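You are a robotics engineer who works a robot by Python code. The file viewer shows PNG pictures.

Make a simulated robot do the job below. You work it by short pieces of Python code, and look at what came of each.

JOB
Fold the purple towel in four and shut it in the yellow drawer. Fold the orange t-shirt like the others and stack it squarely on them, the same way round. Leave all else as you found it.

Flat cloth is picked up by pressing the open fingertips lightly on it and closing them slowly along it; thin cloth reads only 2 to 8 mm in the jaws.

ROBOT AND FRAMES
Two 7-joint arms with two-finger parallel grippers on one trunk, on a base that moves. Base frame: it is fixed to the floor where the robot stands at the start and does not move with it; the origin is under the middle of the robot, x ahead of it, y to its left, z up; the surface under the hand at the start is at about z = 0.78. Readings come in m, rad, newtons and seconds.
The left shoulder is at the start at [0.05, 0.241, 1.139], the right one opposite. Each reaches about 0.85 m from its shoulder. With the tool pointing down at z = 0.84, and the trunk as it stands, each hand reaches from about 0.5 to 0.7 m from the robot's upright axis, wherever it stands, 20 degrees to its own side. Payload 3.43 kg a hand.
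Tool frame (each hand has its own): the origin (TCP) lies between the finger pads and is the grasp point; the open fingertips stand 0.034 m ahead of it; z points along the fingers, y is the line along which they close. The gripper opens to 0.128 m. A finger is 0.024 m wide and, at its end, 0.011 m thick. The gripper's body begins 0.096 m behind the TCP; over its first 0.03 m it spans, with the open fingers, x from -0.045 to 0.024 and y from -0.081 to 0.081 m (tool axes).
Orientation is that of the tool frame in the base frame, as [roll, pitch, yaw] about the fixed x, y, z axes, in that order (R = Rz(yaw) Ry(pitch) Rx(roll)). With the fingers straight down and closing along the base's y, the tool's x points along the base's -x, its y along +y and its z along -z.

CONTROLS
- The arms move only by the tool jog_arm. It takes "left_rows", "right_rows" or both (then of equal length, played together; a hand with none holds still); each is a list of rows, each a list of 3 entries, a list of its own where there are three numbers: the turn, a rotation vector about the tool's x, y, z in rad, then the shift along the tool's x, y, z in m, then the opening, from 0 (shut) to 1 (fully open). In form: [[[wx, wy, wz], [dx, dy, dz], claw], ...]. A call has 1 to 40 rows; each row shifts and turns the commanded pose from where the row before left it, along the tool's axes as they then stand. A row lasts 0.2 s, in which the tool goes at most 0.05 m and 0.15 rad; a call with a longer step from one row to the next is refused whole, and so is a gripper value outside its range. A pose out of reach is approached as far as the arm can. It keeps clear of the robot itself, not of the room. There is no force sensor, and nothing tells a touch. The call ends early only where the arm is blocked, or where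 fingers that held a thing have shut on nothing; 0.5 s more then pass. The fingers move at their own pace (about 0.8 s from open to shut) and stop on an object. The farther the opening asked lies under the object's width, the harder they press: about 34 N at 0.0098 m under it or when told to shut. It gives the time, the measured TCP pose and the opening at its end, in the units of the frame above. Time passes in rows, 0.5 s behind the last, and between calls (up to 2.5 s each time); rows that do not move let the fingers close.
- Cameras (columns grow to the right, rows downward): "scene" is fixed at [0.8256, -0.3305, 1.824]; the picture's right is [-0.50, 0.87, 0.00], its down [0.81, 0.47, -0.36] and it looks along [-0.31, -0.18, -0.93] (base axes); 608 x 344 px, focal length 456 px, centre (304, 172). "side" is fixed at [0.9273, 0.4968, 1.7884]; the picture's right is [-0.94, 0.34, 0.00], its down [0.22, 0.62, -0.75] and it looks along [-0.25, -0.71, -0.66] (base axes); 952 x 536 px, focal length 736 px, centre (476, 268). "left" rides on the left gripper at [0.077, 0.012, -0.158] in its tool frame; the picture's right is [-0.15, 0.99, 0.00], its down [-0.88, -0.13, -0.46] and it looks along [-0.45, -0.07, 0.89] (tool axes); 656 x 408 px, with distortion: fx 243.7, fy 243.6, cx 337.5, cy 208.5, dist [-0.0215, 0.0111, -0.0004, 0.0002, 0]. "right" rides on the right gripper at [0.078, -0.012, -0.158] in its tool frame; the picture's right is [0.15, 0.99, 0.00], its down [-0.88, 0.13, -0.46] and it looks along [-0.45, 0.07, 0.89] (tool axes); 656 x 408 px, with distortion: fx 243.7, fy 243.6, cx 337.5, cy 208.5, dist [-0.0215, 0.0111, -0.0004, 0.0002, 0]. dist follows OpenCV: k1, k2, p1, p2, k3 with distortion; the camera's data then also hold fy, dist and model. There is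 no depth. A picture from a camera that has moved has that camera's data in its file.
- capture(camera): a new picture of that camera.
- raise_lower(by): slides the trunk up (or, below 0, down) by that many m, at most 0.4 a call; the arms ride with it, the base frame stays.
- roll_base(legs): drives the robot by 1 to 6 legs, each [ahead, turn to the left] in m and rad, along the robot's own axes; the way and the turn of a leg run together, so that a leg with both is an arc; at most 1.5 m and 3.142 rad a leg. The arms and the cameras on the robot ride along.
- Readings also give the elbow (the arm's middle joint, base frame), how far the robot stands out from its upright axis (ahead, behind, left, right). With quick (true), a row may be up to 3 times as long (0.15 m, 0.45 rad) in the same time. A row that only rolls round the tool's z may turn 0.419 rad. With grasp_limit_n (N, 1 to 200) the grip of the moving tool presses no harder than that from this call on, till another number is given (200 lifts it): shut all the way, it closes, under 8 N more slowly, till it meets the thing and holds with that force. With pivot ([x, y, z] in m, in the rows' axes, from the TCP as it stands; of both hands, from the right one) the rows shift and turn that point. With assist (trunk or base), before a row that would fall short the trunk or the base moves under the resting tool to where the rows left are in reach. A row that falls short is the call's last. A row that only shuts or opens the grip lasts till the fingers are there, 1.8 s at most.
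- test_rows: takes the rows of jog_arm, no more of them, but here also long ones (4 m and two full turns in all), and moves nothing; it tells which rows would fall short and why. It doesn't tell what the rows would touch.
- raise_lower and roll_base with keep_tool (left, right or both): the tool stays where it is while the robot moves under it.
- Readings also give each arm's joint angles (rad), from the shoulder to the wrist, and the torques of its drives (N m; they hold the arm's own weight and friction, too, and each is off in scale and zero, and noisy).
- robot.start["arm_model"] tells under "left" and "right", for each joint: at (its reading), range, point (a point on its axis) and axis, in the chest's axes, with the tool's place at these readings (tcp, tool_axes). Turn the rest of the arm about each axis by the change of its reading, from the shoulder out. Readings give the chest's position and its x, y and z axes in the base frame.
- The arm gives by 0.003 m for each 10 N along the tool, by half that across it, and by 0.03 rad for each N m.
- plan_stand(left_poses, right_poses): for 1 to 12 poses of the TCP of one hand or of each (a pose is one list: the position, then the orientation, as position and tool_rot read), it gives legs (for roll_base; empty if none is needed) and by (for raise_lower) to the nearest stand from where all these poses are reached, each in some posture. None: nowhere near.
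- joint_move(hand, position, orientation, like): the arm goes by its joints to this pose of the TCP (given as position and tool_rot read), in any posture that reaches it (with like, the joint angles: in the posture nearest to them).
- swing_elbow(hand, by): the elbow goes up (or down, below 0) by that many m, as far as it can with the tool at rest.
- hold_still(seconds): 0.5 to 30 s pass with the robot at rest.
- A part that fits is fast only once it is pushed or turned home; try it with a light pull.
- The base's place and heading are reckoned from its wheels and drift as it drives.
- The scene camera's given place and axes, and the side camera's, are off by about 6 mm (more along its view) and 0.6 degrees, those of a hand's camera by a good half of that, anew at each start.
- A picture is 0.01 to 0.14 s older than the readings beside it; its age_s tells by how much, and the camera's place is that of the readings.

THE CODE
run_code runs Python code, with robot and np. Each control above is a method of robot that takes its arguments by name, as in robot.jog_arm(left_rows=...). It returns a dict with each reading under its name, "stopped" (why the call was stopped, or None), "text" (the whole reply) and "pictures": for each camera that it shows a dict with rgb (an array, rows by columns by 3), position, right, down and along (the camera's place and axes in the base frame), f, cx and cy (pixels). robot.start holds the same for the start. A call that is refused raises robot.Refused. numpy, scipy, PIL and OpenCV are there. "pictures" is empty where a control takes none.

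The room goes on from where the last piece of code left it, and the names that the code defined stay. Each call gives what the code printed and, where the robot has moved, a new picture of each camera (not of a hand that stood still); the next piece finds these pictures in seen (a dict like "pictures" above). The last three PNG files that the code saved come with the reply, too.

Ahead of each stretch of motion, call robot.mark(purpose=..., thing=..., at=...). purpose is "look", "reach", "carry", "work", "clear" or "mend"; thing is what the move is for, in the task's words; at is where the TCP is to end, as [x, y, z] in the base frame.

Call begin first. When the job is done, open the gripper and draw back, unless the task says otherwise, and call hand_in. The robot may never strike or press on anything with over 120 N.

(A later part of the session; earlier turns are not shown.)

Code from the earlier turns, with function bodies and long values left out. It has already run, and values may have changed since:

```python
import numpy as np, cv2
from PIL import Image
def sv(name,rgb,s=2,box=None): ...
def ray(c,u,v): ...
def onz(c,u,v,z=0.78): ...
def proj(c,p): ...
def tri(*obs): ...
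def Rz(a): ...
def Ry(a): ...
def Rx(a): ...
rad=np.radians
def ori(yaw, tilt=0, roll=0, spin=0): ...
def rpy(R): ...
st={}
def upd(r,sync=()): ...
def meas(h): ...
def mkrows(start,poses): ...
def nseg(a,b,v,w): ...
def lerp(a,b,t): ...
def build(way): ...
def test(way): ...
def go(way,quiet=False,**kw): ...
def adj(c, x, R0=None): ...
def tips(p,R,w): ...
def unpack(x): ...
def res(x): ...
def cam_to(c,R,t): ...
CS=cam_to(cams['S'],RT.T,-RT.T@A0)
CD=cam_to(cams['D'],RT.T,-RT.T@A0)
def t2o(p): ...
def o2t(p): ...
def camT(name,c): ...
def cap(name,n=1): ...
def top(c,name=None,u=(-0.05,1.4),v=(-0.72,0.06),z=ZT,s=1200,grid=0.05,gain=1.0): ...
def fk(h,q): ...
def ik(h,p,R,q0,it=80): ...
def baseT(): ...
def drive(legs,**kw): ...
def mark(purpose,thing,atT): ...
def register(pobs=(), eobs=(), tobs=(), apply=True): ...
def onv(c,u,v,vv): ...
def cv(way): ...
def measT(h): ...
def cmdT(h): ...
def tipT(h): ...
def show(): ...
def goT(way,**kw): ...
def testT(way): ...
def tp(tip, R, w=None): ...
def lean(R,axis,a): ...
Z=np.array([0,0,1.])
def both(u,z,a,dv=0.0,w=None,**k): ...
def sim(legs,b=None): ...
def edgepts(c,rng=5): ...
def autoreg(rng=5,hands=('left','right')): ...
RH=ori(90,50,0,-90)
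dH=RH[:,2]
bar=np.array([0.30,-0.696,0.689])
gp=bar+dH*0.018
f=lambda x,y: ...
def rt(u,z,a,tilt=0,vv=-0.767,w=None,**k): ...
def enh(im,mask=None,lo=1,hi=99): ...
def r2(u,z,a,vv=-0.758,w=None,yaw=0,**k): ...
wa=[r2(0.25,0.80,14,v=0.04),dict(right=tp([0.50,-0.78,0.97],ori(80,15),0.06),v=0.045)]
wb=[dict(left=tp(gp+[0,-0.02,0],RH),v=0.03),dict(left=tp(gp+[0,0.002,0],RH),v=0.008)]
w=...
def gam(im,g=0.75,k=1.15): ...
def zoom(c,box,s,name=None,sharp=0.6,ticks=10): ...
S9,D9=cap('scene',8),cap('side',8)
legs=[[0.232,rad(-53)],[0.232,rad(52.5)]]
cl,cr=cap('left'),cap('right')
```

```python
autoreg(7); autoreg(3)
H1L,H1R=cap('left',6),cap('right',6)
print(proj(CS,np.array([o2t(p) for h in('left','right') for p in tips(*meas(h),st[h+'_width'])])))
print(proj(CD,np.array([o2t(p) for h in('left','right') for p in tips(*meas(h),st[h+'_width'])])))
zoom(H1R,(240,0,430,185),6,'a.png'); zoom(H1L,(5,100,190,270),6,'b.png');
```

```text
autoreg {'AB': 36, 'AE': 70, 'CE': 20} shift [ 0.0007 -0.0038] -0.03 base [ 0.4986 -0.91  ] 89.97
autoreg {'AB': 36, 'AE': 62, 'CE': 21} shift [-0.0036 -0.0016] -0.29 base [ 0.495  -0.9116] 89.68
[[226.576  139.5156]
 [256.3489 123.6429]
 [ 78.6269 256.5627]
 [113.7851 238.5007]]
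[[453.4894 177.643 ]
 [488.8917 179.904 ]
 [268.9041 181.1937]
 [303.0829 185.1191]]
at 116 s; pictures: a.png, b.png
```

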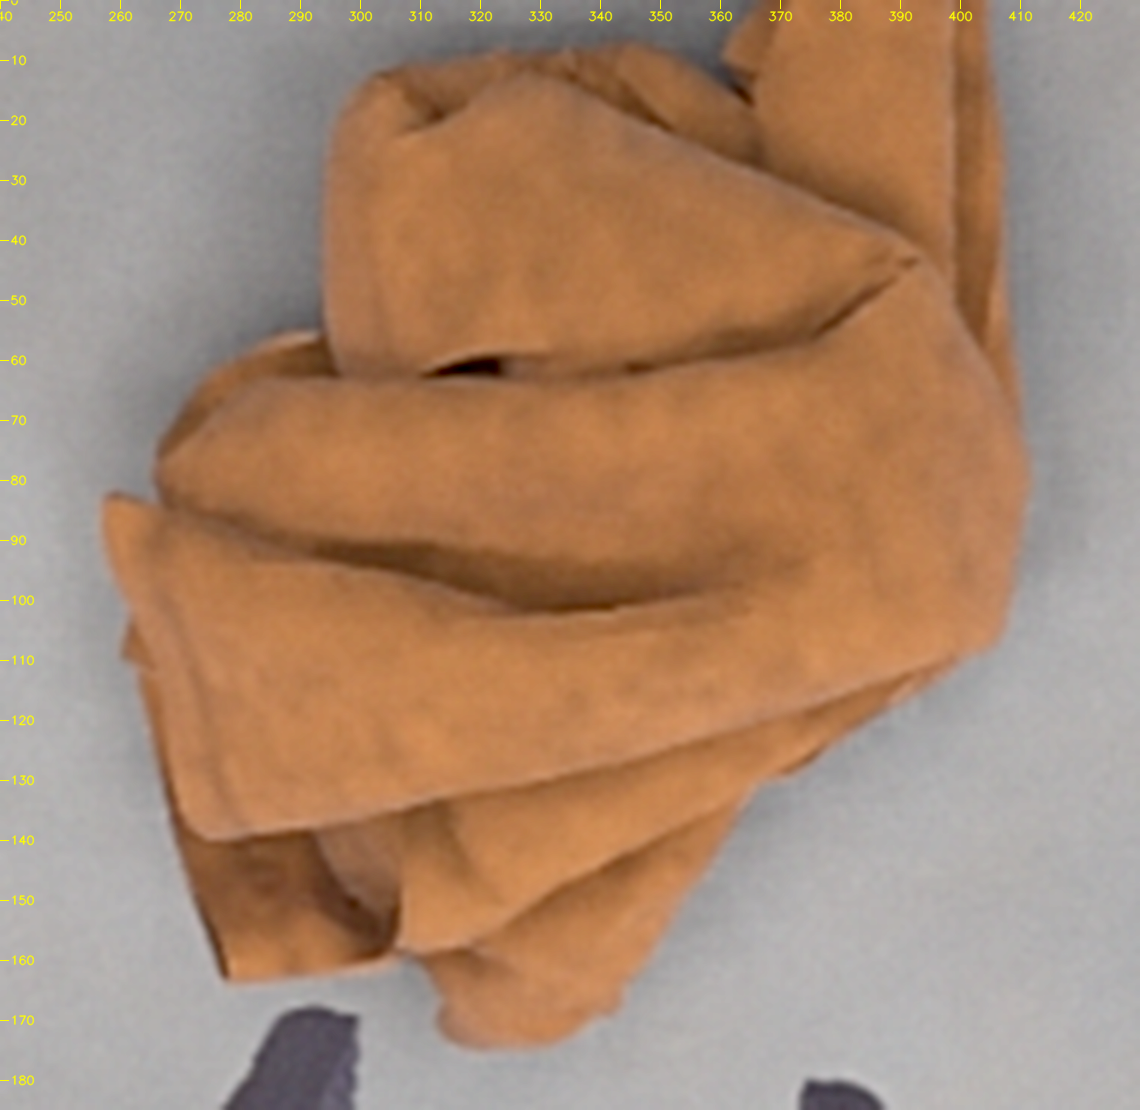

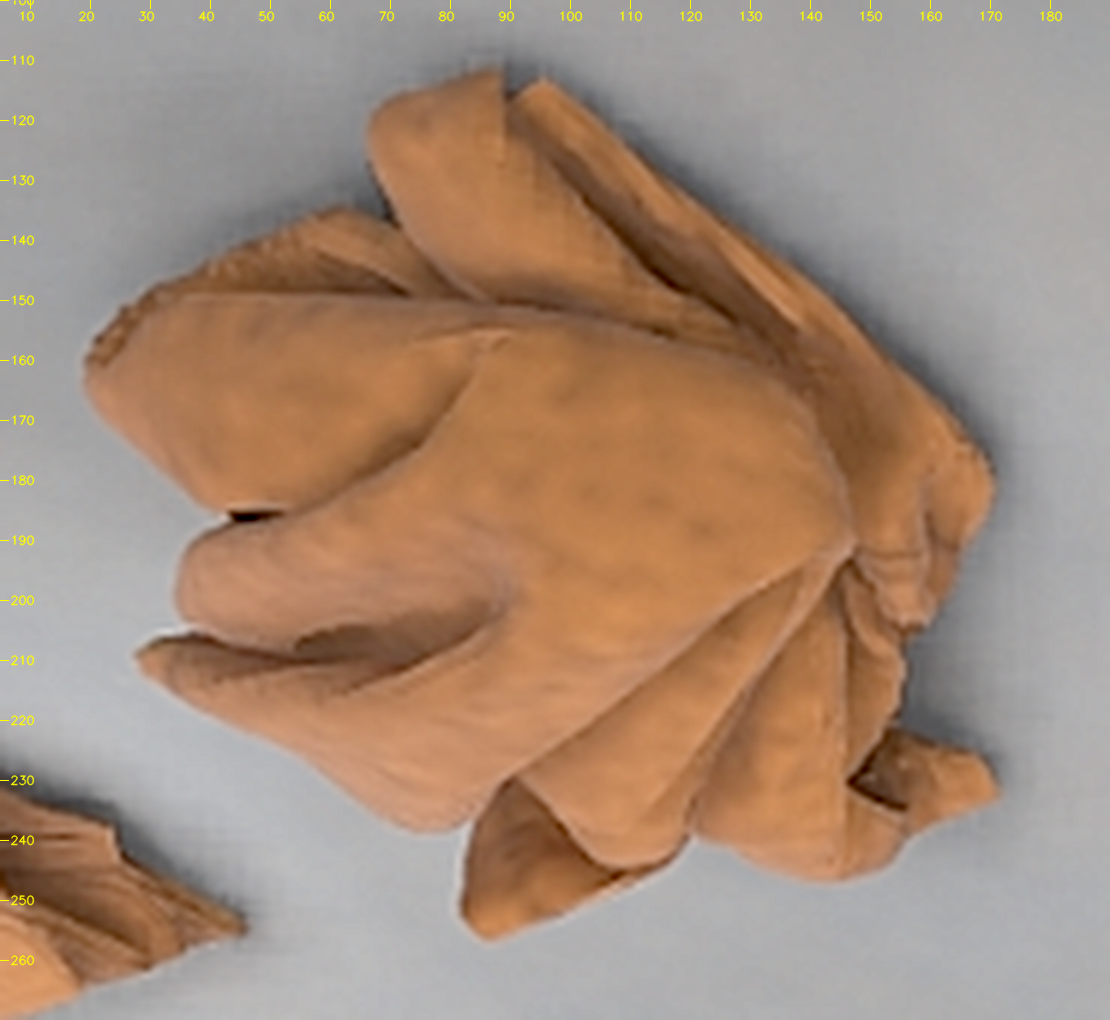

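```python
print(tri((H1R,258,83),(H1L,28,210),(S9,72.5,272.5),(D9,255,225)))
print(tri((H1R,272,138),(H1L,76,238),(D9,251,241)))
print('flap',tri((H1R,278,163),(H1L,86,256),(S9,92,301),(D9,250,243)))
print('apex',tri((H1R,407,106),(H1L,147,191),(S9,148,230)))
print('pleat2',tri((H1R,266,77),(H1L,35,198)))
print('pleat3',tri((H1R,307,157),(H1L,112,244),(S9,115,275),(D9,281,238)))
zoom(H1R,(0,0,200,170),6,'a.png')
print('stack logo',tri((H1R,64,93),(D9,134,232)),tri((H1R,52,75),(D9,137.5,226)))
```

```text
(array([ 0.7949, -0.426 ,  0.8315]), [0.002085048396780035, 0.0003609698042389533, 0.0007252305878531121, 0.0012802178209434833])
(array([ 0.7878, -0.3613,  0.8383]), [0.0013044897859911474, 0.0019559650234074926, 0.0012591064091332148])
flap (array([ 0.7827, -0.3354,  0.8572]), [0.002064028624847649, 0.0013230540882887161, 0.004728478075052422, 0.0026952580814203343])
apex (array([ 0.6167, -0.3966,  0.8372]), [0.00017083182654470484, 0.002127999524407247, 0.002045574032790067])
pleat2 (array([ 0.7858, -0.4318,  0.8182]), [0.0024835847700127177, 0.00248358477001263])
pleat3 (array([ 0.726 , -0.3467,  0.8602]), [0.014864955646144064, 0.007085014549987329, 0.006718911471944533, 0.005965820764724914])
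stack logo (array([ 1.0551, -0.4189,  0.8172]), [0.0003690835571304961, 0.00036908355713045665]) (array([ 1.0543, -0.4394,  0.8168]), [0.0004575121752162267, 0.0004575121752162578])
at 116 s; pictures: a.png
```

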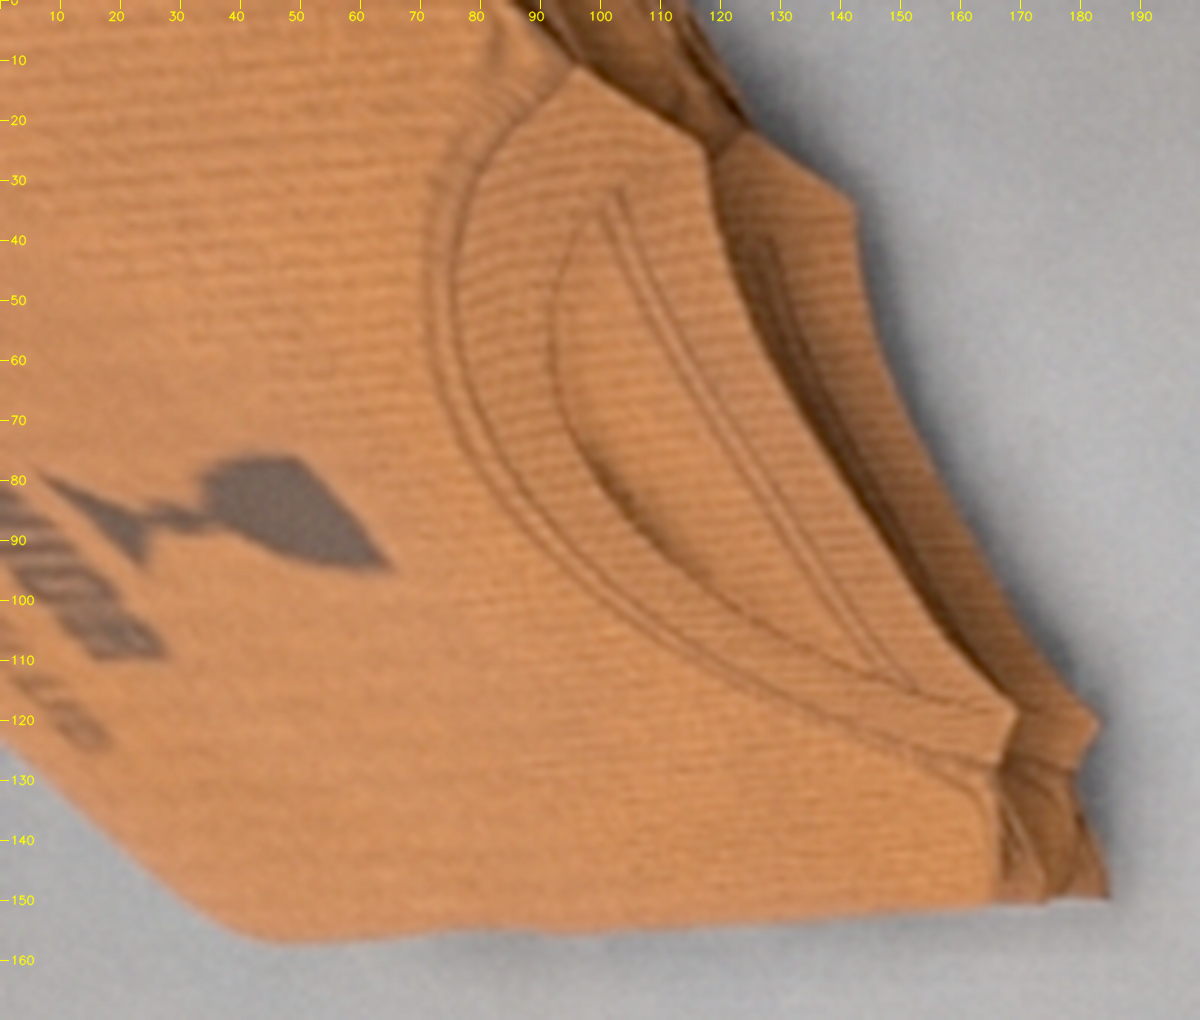

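```python
print([onz(H1R,u,v,0.833) for u,v in[(258,83),(280,90),(300,94),(330,101)]])
g1=np.array([0.776,-0.420,0]); RG=ori(180,10)
w=[dict(right=tp(g1+Z*0.90+[0.01,0,0],RG,0.04)),dict(right=tp(g1+Z*0.865+[0.005,0,0],RG,0.04))]
wl=[dict(right=tp(g1+Z*0.817,RG)),dict(right=tp([0.72,-0.42,1.02],ori(170,30))),dict(right=tp([0.60,-0.42,1.22],ori(150,55))),dict(right=tp([0.55,-0.42,1.40],ori(140,75)))]
if testT(w+wl):
    mark('reach','orange t-shirt',g1+Z*0.85); goT(w)
    H2=cap('right',4); zoom(H2,(200,60,480,280),5,'a.png',ticks=20)
```

```text
[array([ 0.7922, -0.4267,  0.833 ]), array([ 0.7677, -0.4181,  0.833 ]), array([ 0.7445, -0.4129,  0.833 ]), array([ 0.7091, -0.4037,  0.833 ])]
30 rows; every row is in reach
left tip [ 0.3377 -0.3951  0.9711] err [0.1 0.1 0. ] rot 0.0 w 0.0607 q [ 1.57  0.64 -1.27  1.77  1.4  -1.75  0.9 ] elb [ 0.09 -0.6   1.14]
right tip [ 0.7805 -0.4202  0.8647] err [-0.5  0.  -0.3] rot 0.007 w 0.0403 q [ 1.63  0.98 -1.68  1.6   1.75 -1.42 -0.97] elb [ 0.98 -0.67  1.15]
t 119.7 chest z 1.1382
at 120 s; pictures: scene, right, side, a.png
```

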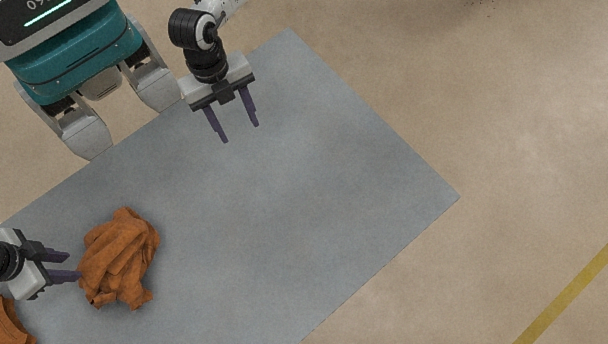

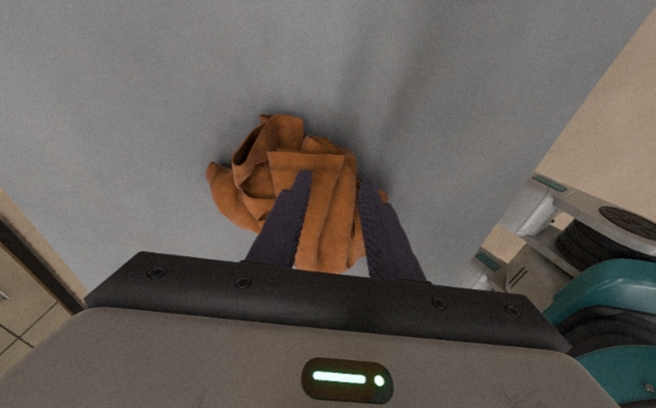

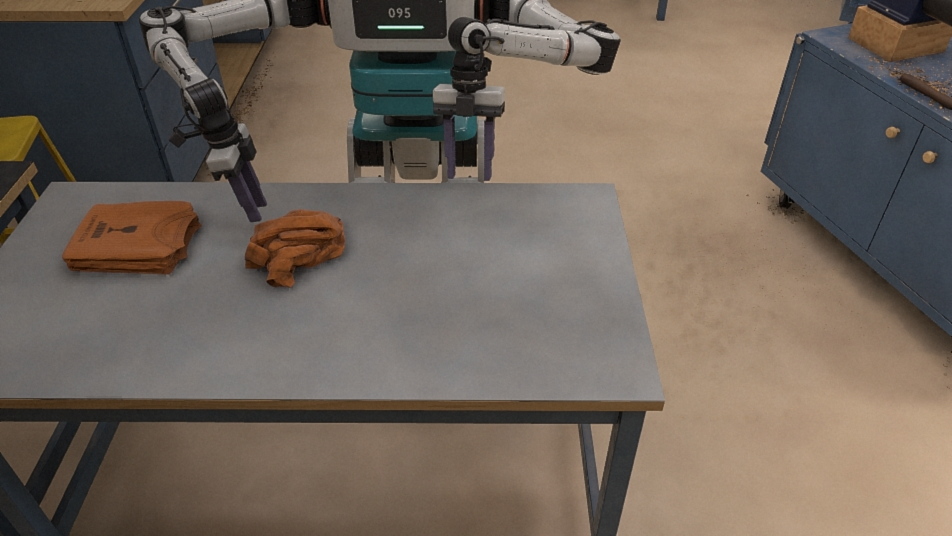

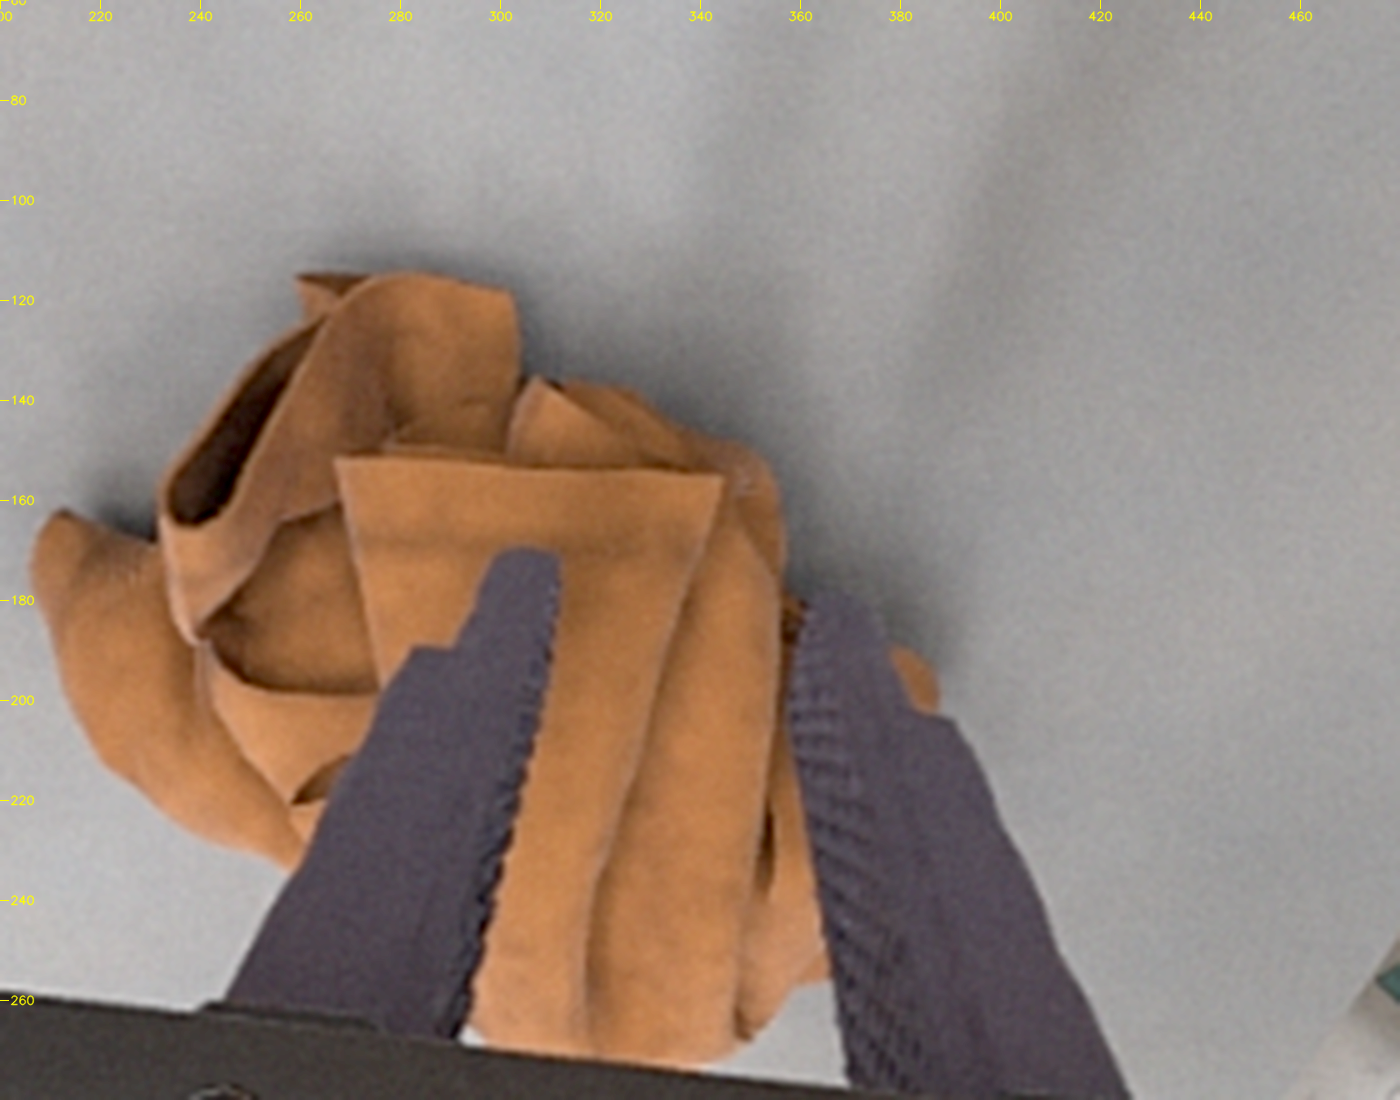

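```python
g1=np.array([0.772,-0.392,0])
mark('reach','orange t-shirt',g1+Z*0.85)
goT([dict(right=tp(g1+Z*0.85+[0.003,0,0],RG,0.072),n=2),dict(right=tp(g1+Z*0.819,RG),n=2),dict(right=(None,None,0),n=3)])
if st['right_width']>0.0015:
    mark('work','orange t-shirt',[0.74,-0.41,1.05])
    goT([dict(right=tp(g1+Z*0.88,RG),v=0.03),dict(right=tp([0.70,-0.41,1.02],ori(170,30)),v=0.035)])
```

```text
left tip [ 0.3377 -0.3951  0.9711] err [0.1 0.1 0. ] rot 0.0 w 0.0607 q [ 1.57  0.64 -1.27  1.77  1.39 -1.74  0.9 ] elb [ 0.09 -0.6   1.14]
right tip [ 0.772  -0.392   0.8192] err [-0.1  0.2  0.2] rot 0.006 w 0.0063 q [ 1.55  0.88 -1.71  1.45  1.73 -1.33 -1.03] elb [ 0.96 -0.65  1.13]
t 128.0 chest z 1.1394
left tip [ 0.3379 -0.395   0.9712] err [0.2 0.2 0.1] rot 0.0 w 0.0607 q [ 1.57  0.64 -1.28  1.77  1.39 -1.74  0.9 ] elb [ 0.09 -0.6   1.15]
right tip [ 0.7001 -0.4094  1.0206] err [0.  0.7 0.7] rot 0.005 w 0.0063 q [ 1.77  0.99 -1.49  1.59  2.05 -1.44 -0.76] elb [ 0.98 -0.68  1.18]
t 130.2 chest z 1.1404
at 131 s; pictures: scene, right, side
```

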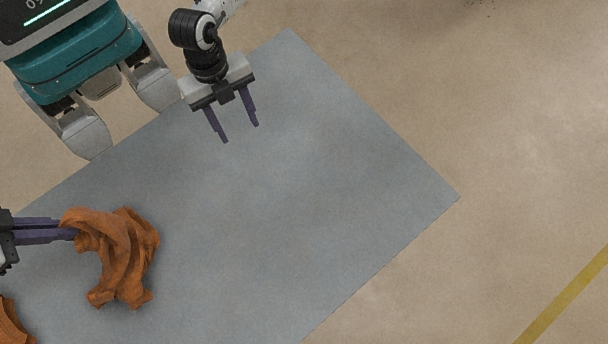

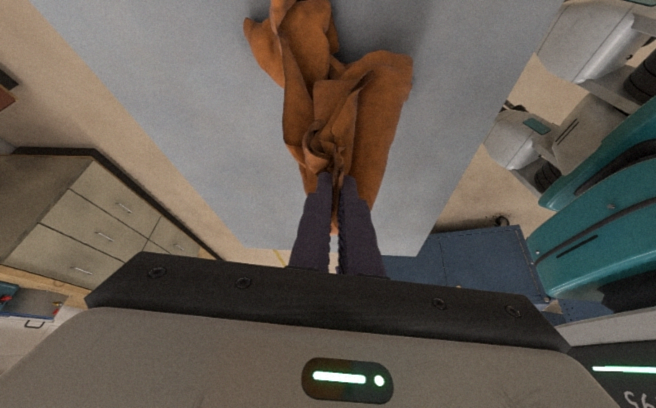

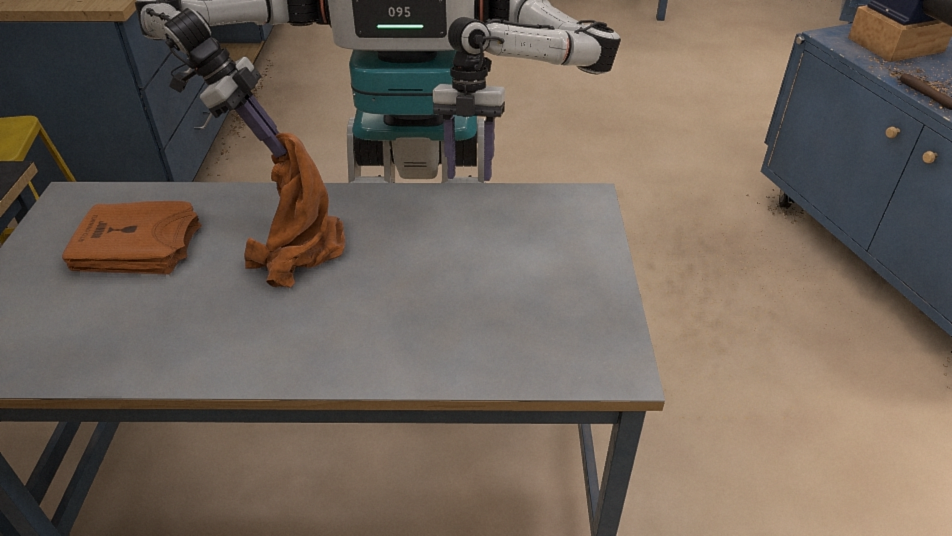

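```python
w=[dict(right=tp([0.65,-0.42,1.22],ori(160,52)),v=0.04),dict(right=tp([0.60,-0.42,1.36],ori(150,68)),v=0.035)]
if testT(w):
    mark('work','orange t-shirt',[0.63,-0.435,1.37]); goT(w)
    zoom(cap('side'),(250,0,450,300),4,'a.png',ticks=20)
```

```text
10 rows; every row is in reach
left tip [ 0.3378 -0.3952  0.971 ] err [ 0.2  0.1 -0.1] rot 0.0 w 0.0607 q [ 1.57  0.64 -1.28  1.77  1.39 -1.74  0.9 ] elb [ 0.09 -0.6   1.15]
right tip [ 0.5996 -0.4193  1.3599] err [-0.4  0.7  0.1] rot 0.004 w 0.0063 q [ 2.13  0.92 -1.25  1.57  2.19 -1.13 -0.13] elb [ 0.97 -0.69  1.25]
t 133.2 chest z 1.1404
at 134 s; pictures: scene, right, side, a.png
```

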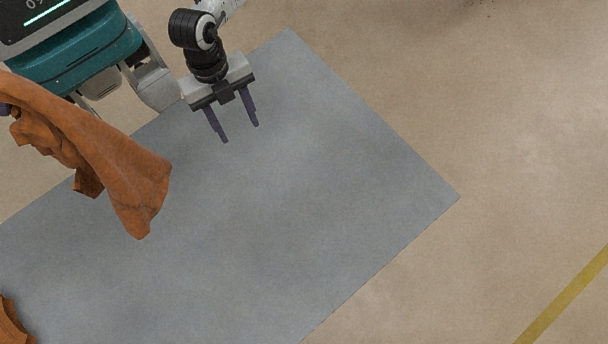

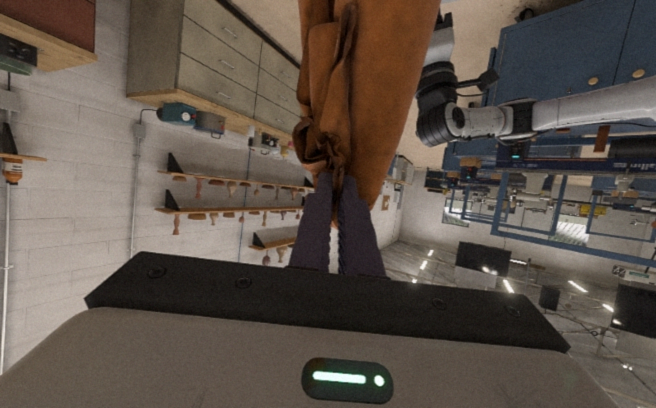

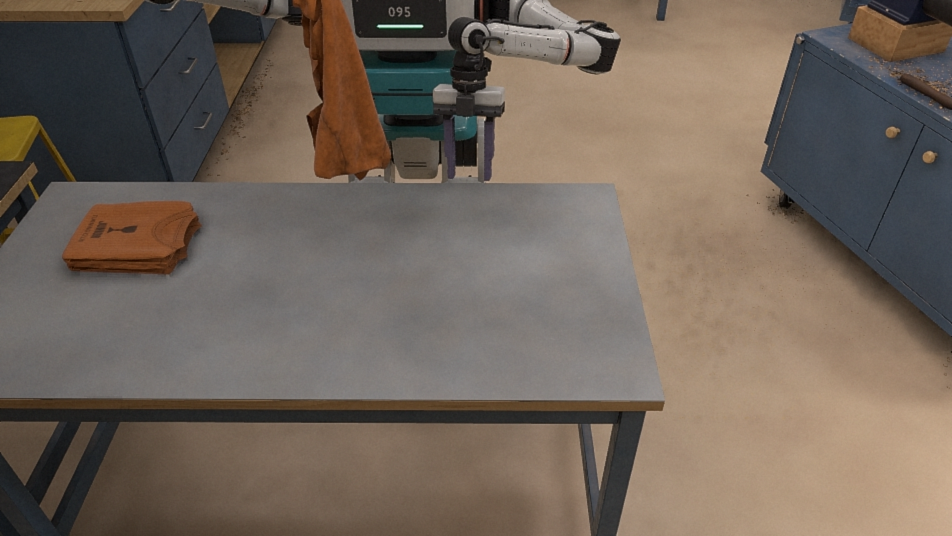

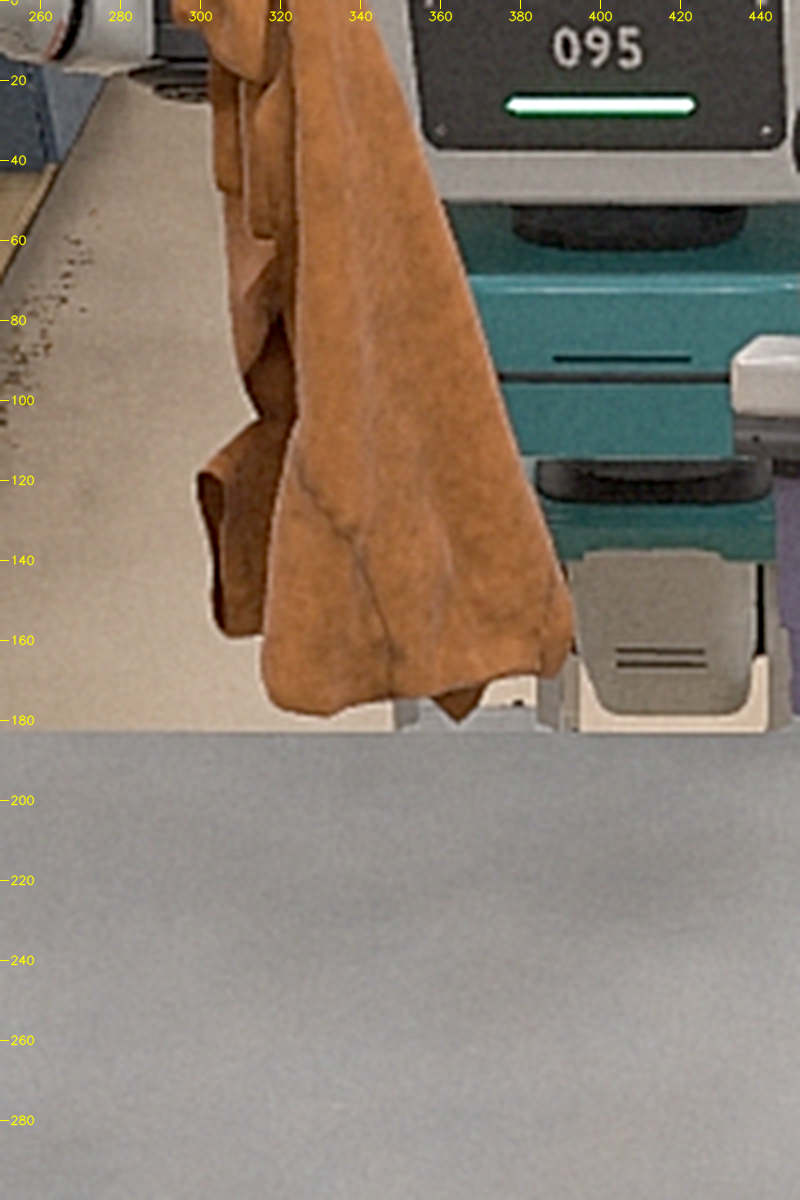

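```python
S3,D3,L3=cap('scene',3),cap('side',3),cap('left',3)
print(st['time'])
zoom(S3,(0,50,200,260),5,'a.png',ticks=20); zoom(L3,(0,0,300,408),3,'b.png',ticks=20); zoom(D3,(285,70,410,200),8,'c.png');
```

```text
133.2
at 138 s; pictures: a.png, b.png, c.png
```

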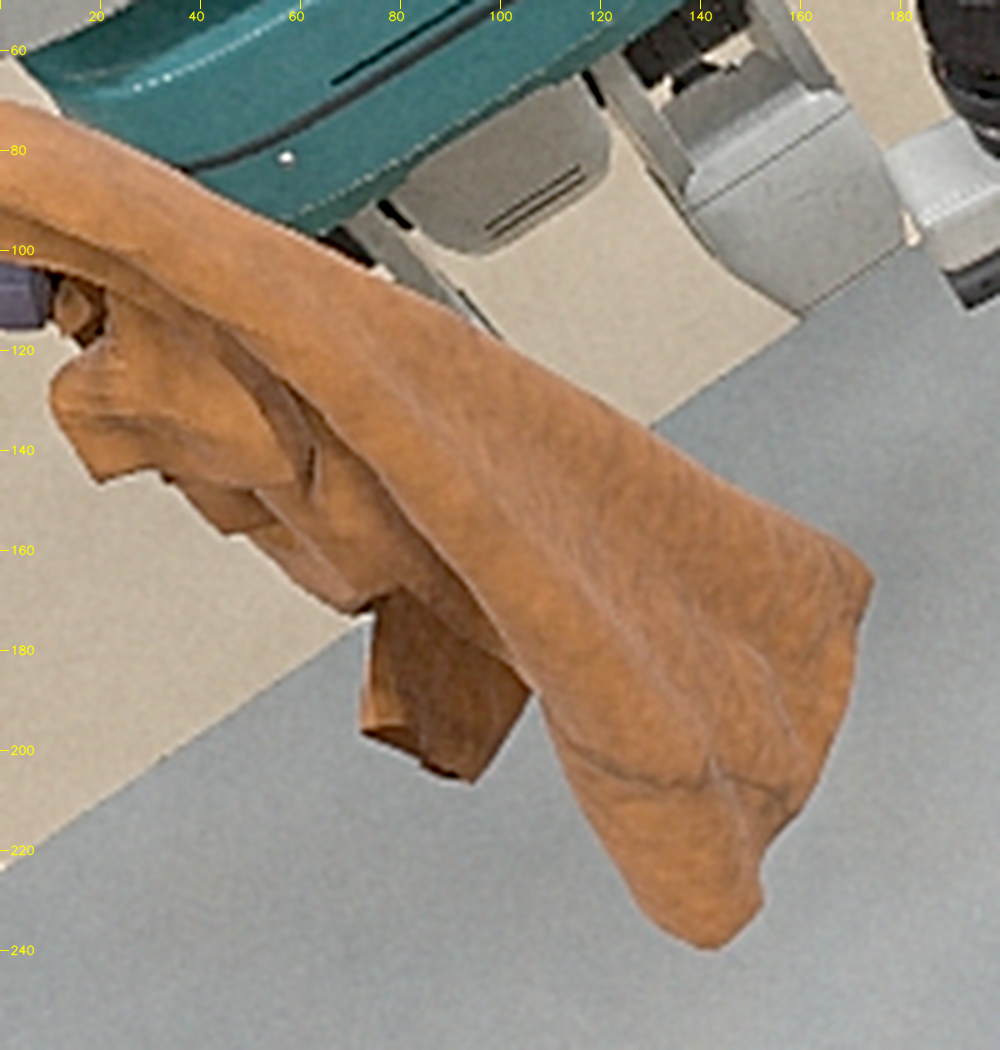

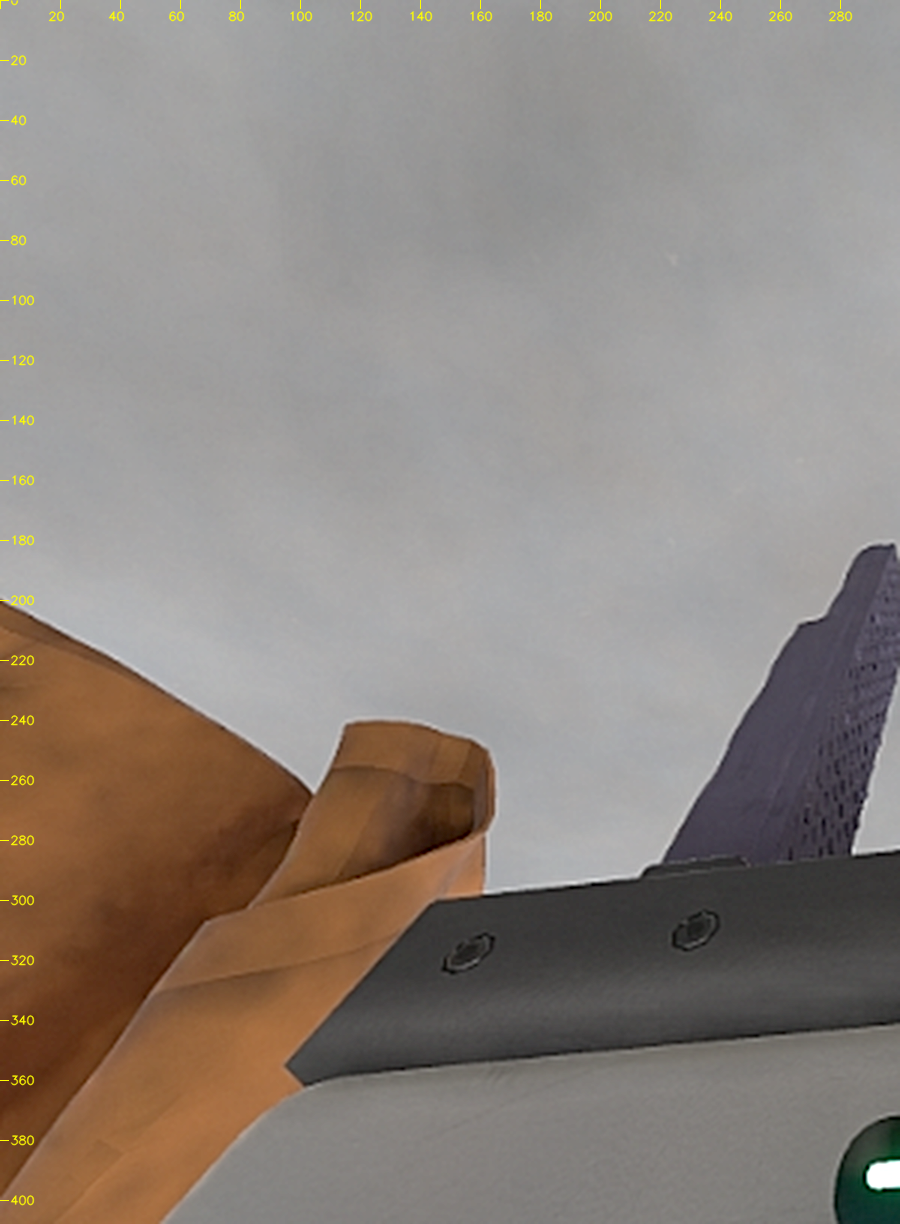

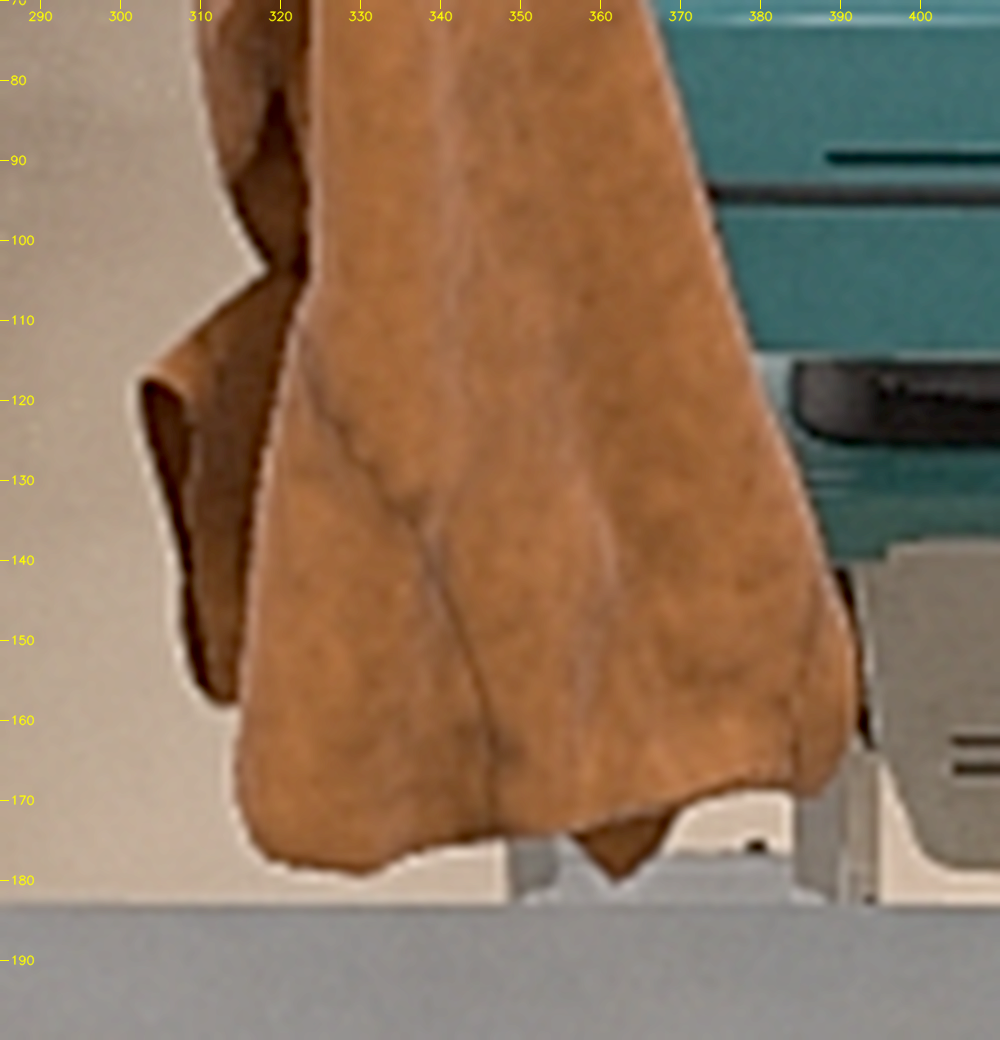

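```python
S3,D3=cap('scene',2),cap('side',2)
for n,a,b in[('sleeveA tip',(141,239),(324,178)),('shoulder A seam',(159,213),(346,174)),('seam mid',(142,206),(339,135)),('armpit A',(112,196),(323,112)),('collar',(174,166),(391,150)),('sleeveB top',(73,196),(303,118)),('sleeveB low',(94,206),(313,158))]:
    print(n,tri((S3,*a),(D3,*b)))
zoom(S3,(60,140,190,250),8,'a.png'); zoom(D3,(285,70,410,200),8,'c.png');
print([onz(L3,u,v,0.92) for u,v in[(116,241),(163,255),(69,307),(104,266)]])
```

```text
sleeveA tip (array([ 0.6119, -0.3175,  1.0234]), [0.00514209124889493, 0.005142091248894844])
shoulder A seam (array([ 0.5673, -0.337 ,  1.0203]), [0.002029909474053637, 0.0020299094740537853])
seam mid (array([ 0.5727, -0.3292,  1.1071]), [0.001890059710928048, 0.001890059710927867])
armpit A (array([ 0.6   , -0.3606,  1.1356]), [0.00035123994870420503, 0.0003512399487042239])
collar (array([ 0.4904, -0.3876,  1.0403]), [0.0014760601620458463, 0.0014760601620456813])
sleeveB top (array([ 0.6573, -0.4315,  1.0835]), [0.00034142886594897497, 0.00034142886594896825])
sleeveB low (array([ 0.6551, -0.4447,  0.9861]), [0.0007902956603333227, 0.0007902956603333322])
[array([ 0.6215, -0.3837,  0.92  ]), array([ 0.593 , -0.3412,  0.92  ]), array([ 0.8048, -0.2977,  0.92  ]), array([ 0.6749, -0.3531,  0.92  ])]
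at 138 s; pictures: a.png, c.png
```

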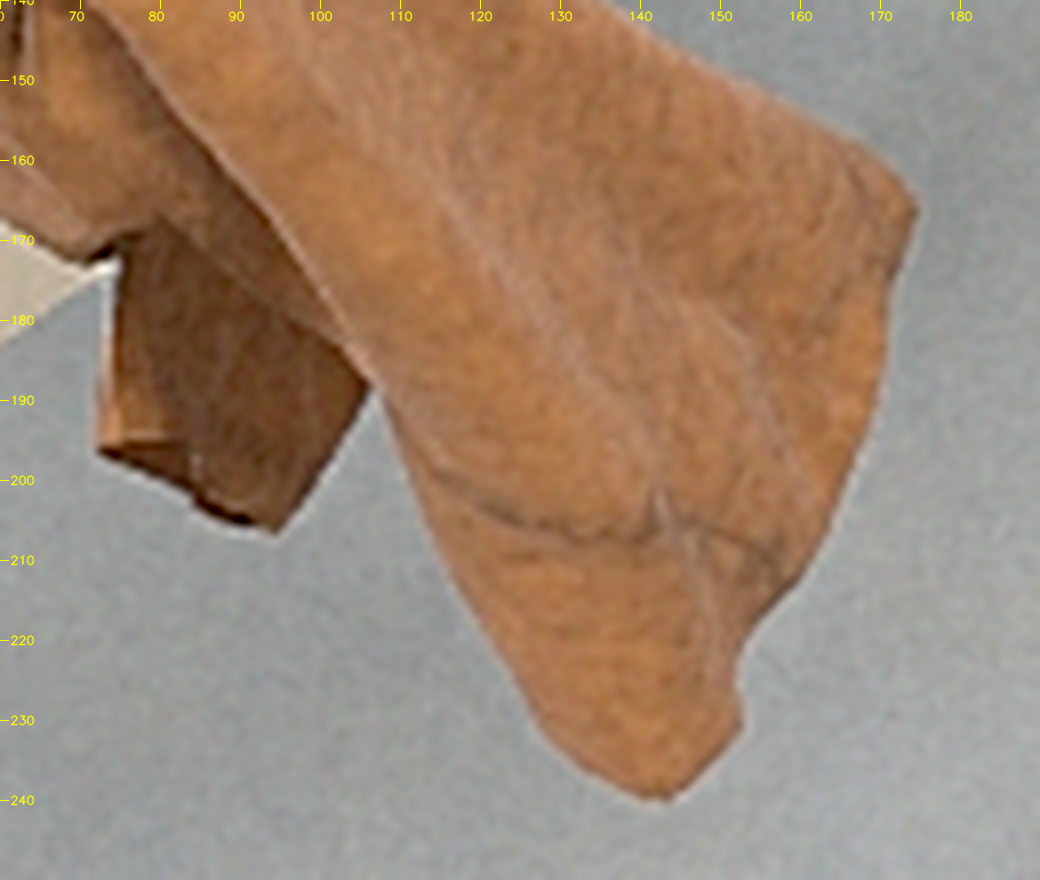

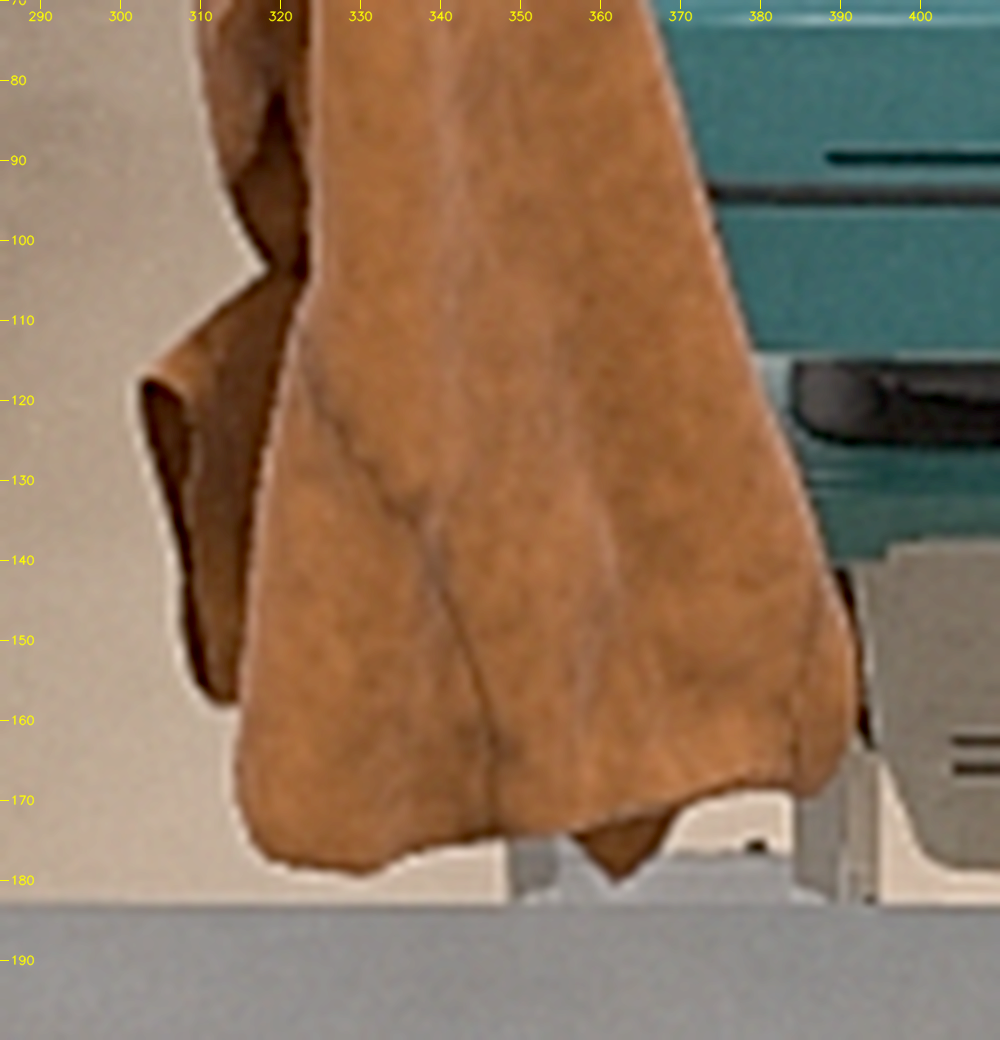

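```python
w=[dict(right=tp([0.71,-0.39,1.22],ori(150,62)),left=tp([0.18,-0.52,1.0],ori(45,25),0.05),v=0.035),dict(right=tp([0.71,-0.39,1.16],ori(150,58)),left=tp([0.12,-0.55,1.0],ori(35,28),0.05),v=0.03),
   dict(right=tp([0.63,-0.40,1.10],ori(152,52)),v=0.03),dict(right=tp([0.51,-0.42,1.01],ori(156,46)),v=0.035),dict(right=tp([0.39,-0.44,0.91],ori(160,40)),v=0.035),dict(right=tp([0.30,-0.45,0.83],ori(165,35)),v=0.035)]
if testT(w):
    mark('work','orange t-shirt',[0.32,-0.455,0.858]); goT(w)
    top(cap('scene',2),'a.png',u=(0.1,0.9),v=(-0.68,-0.1),s=1500,z=0.79); top(cap('side',2),'b.png',u=(0.1,0.9),v=(-0.68,-0.1),s=1500,z=0.79)
```

```text
28 rows; every row is in reach
left tip [ 0.1204 -0.5502  1.0002] err [ 0.3 -0.3  0.2] rot 0.004 w 0.0518 q [ 1.41  1.77 -1.1   2.05  2.04 -1.44 -0.63] elb [-0.05 -0.9   1.16]
right tip [ 0.3006 -0.4496  0.8298] err [ 0.5  0.5 -0.2] rot 0.004 w 0.0063 q [ 1.52  0.06 -1.79  1.47  1.45 -0.74  0.16] elb [ 0.74 -0.55  1.12]
t 143.6 chest z 1.1406
at 144 s; pictures: scene, right, left, side, a.png, b.png
```

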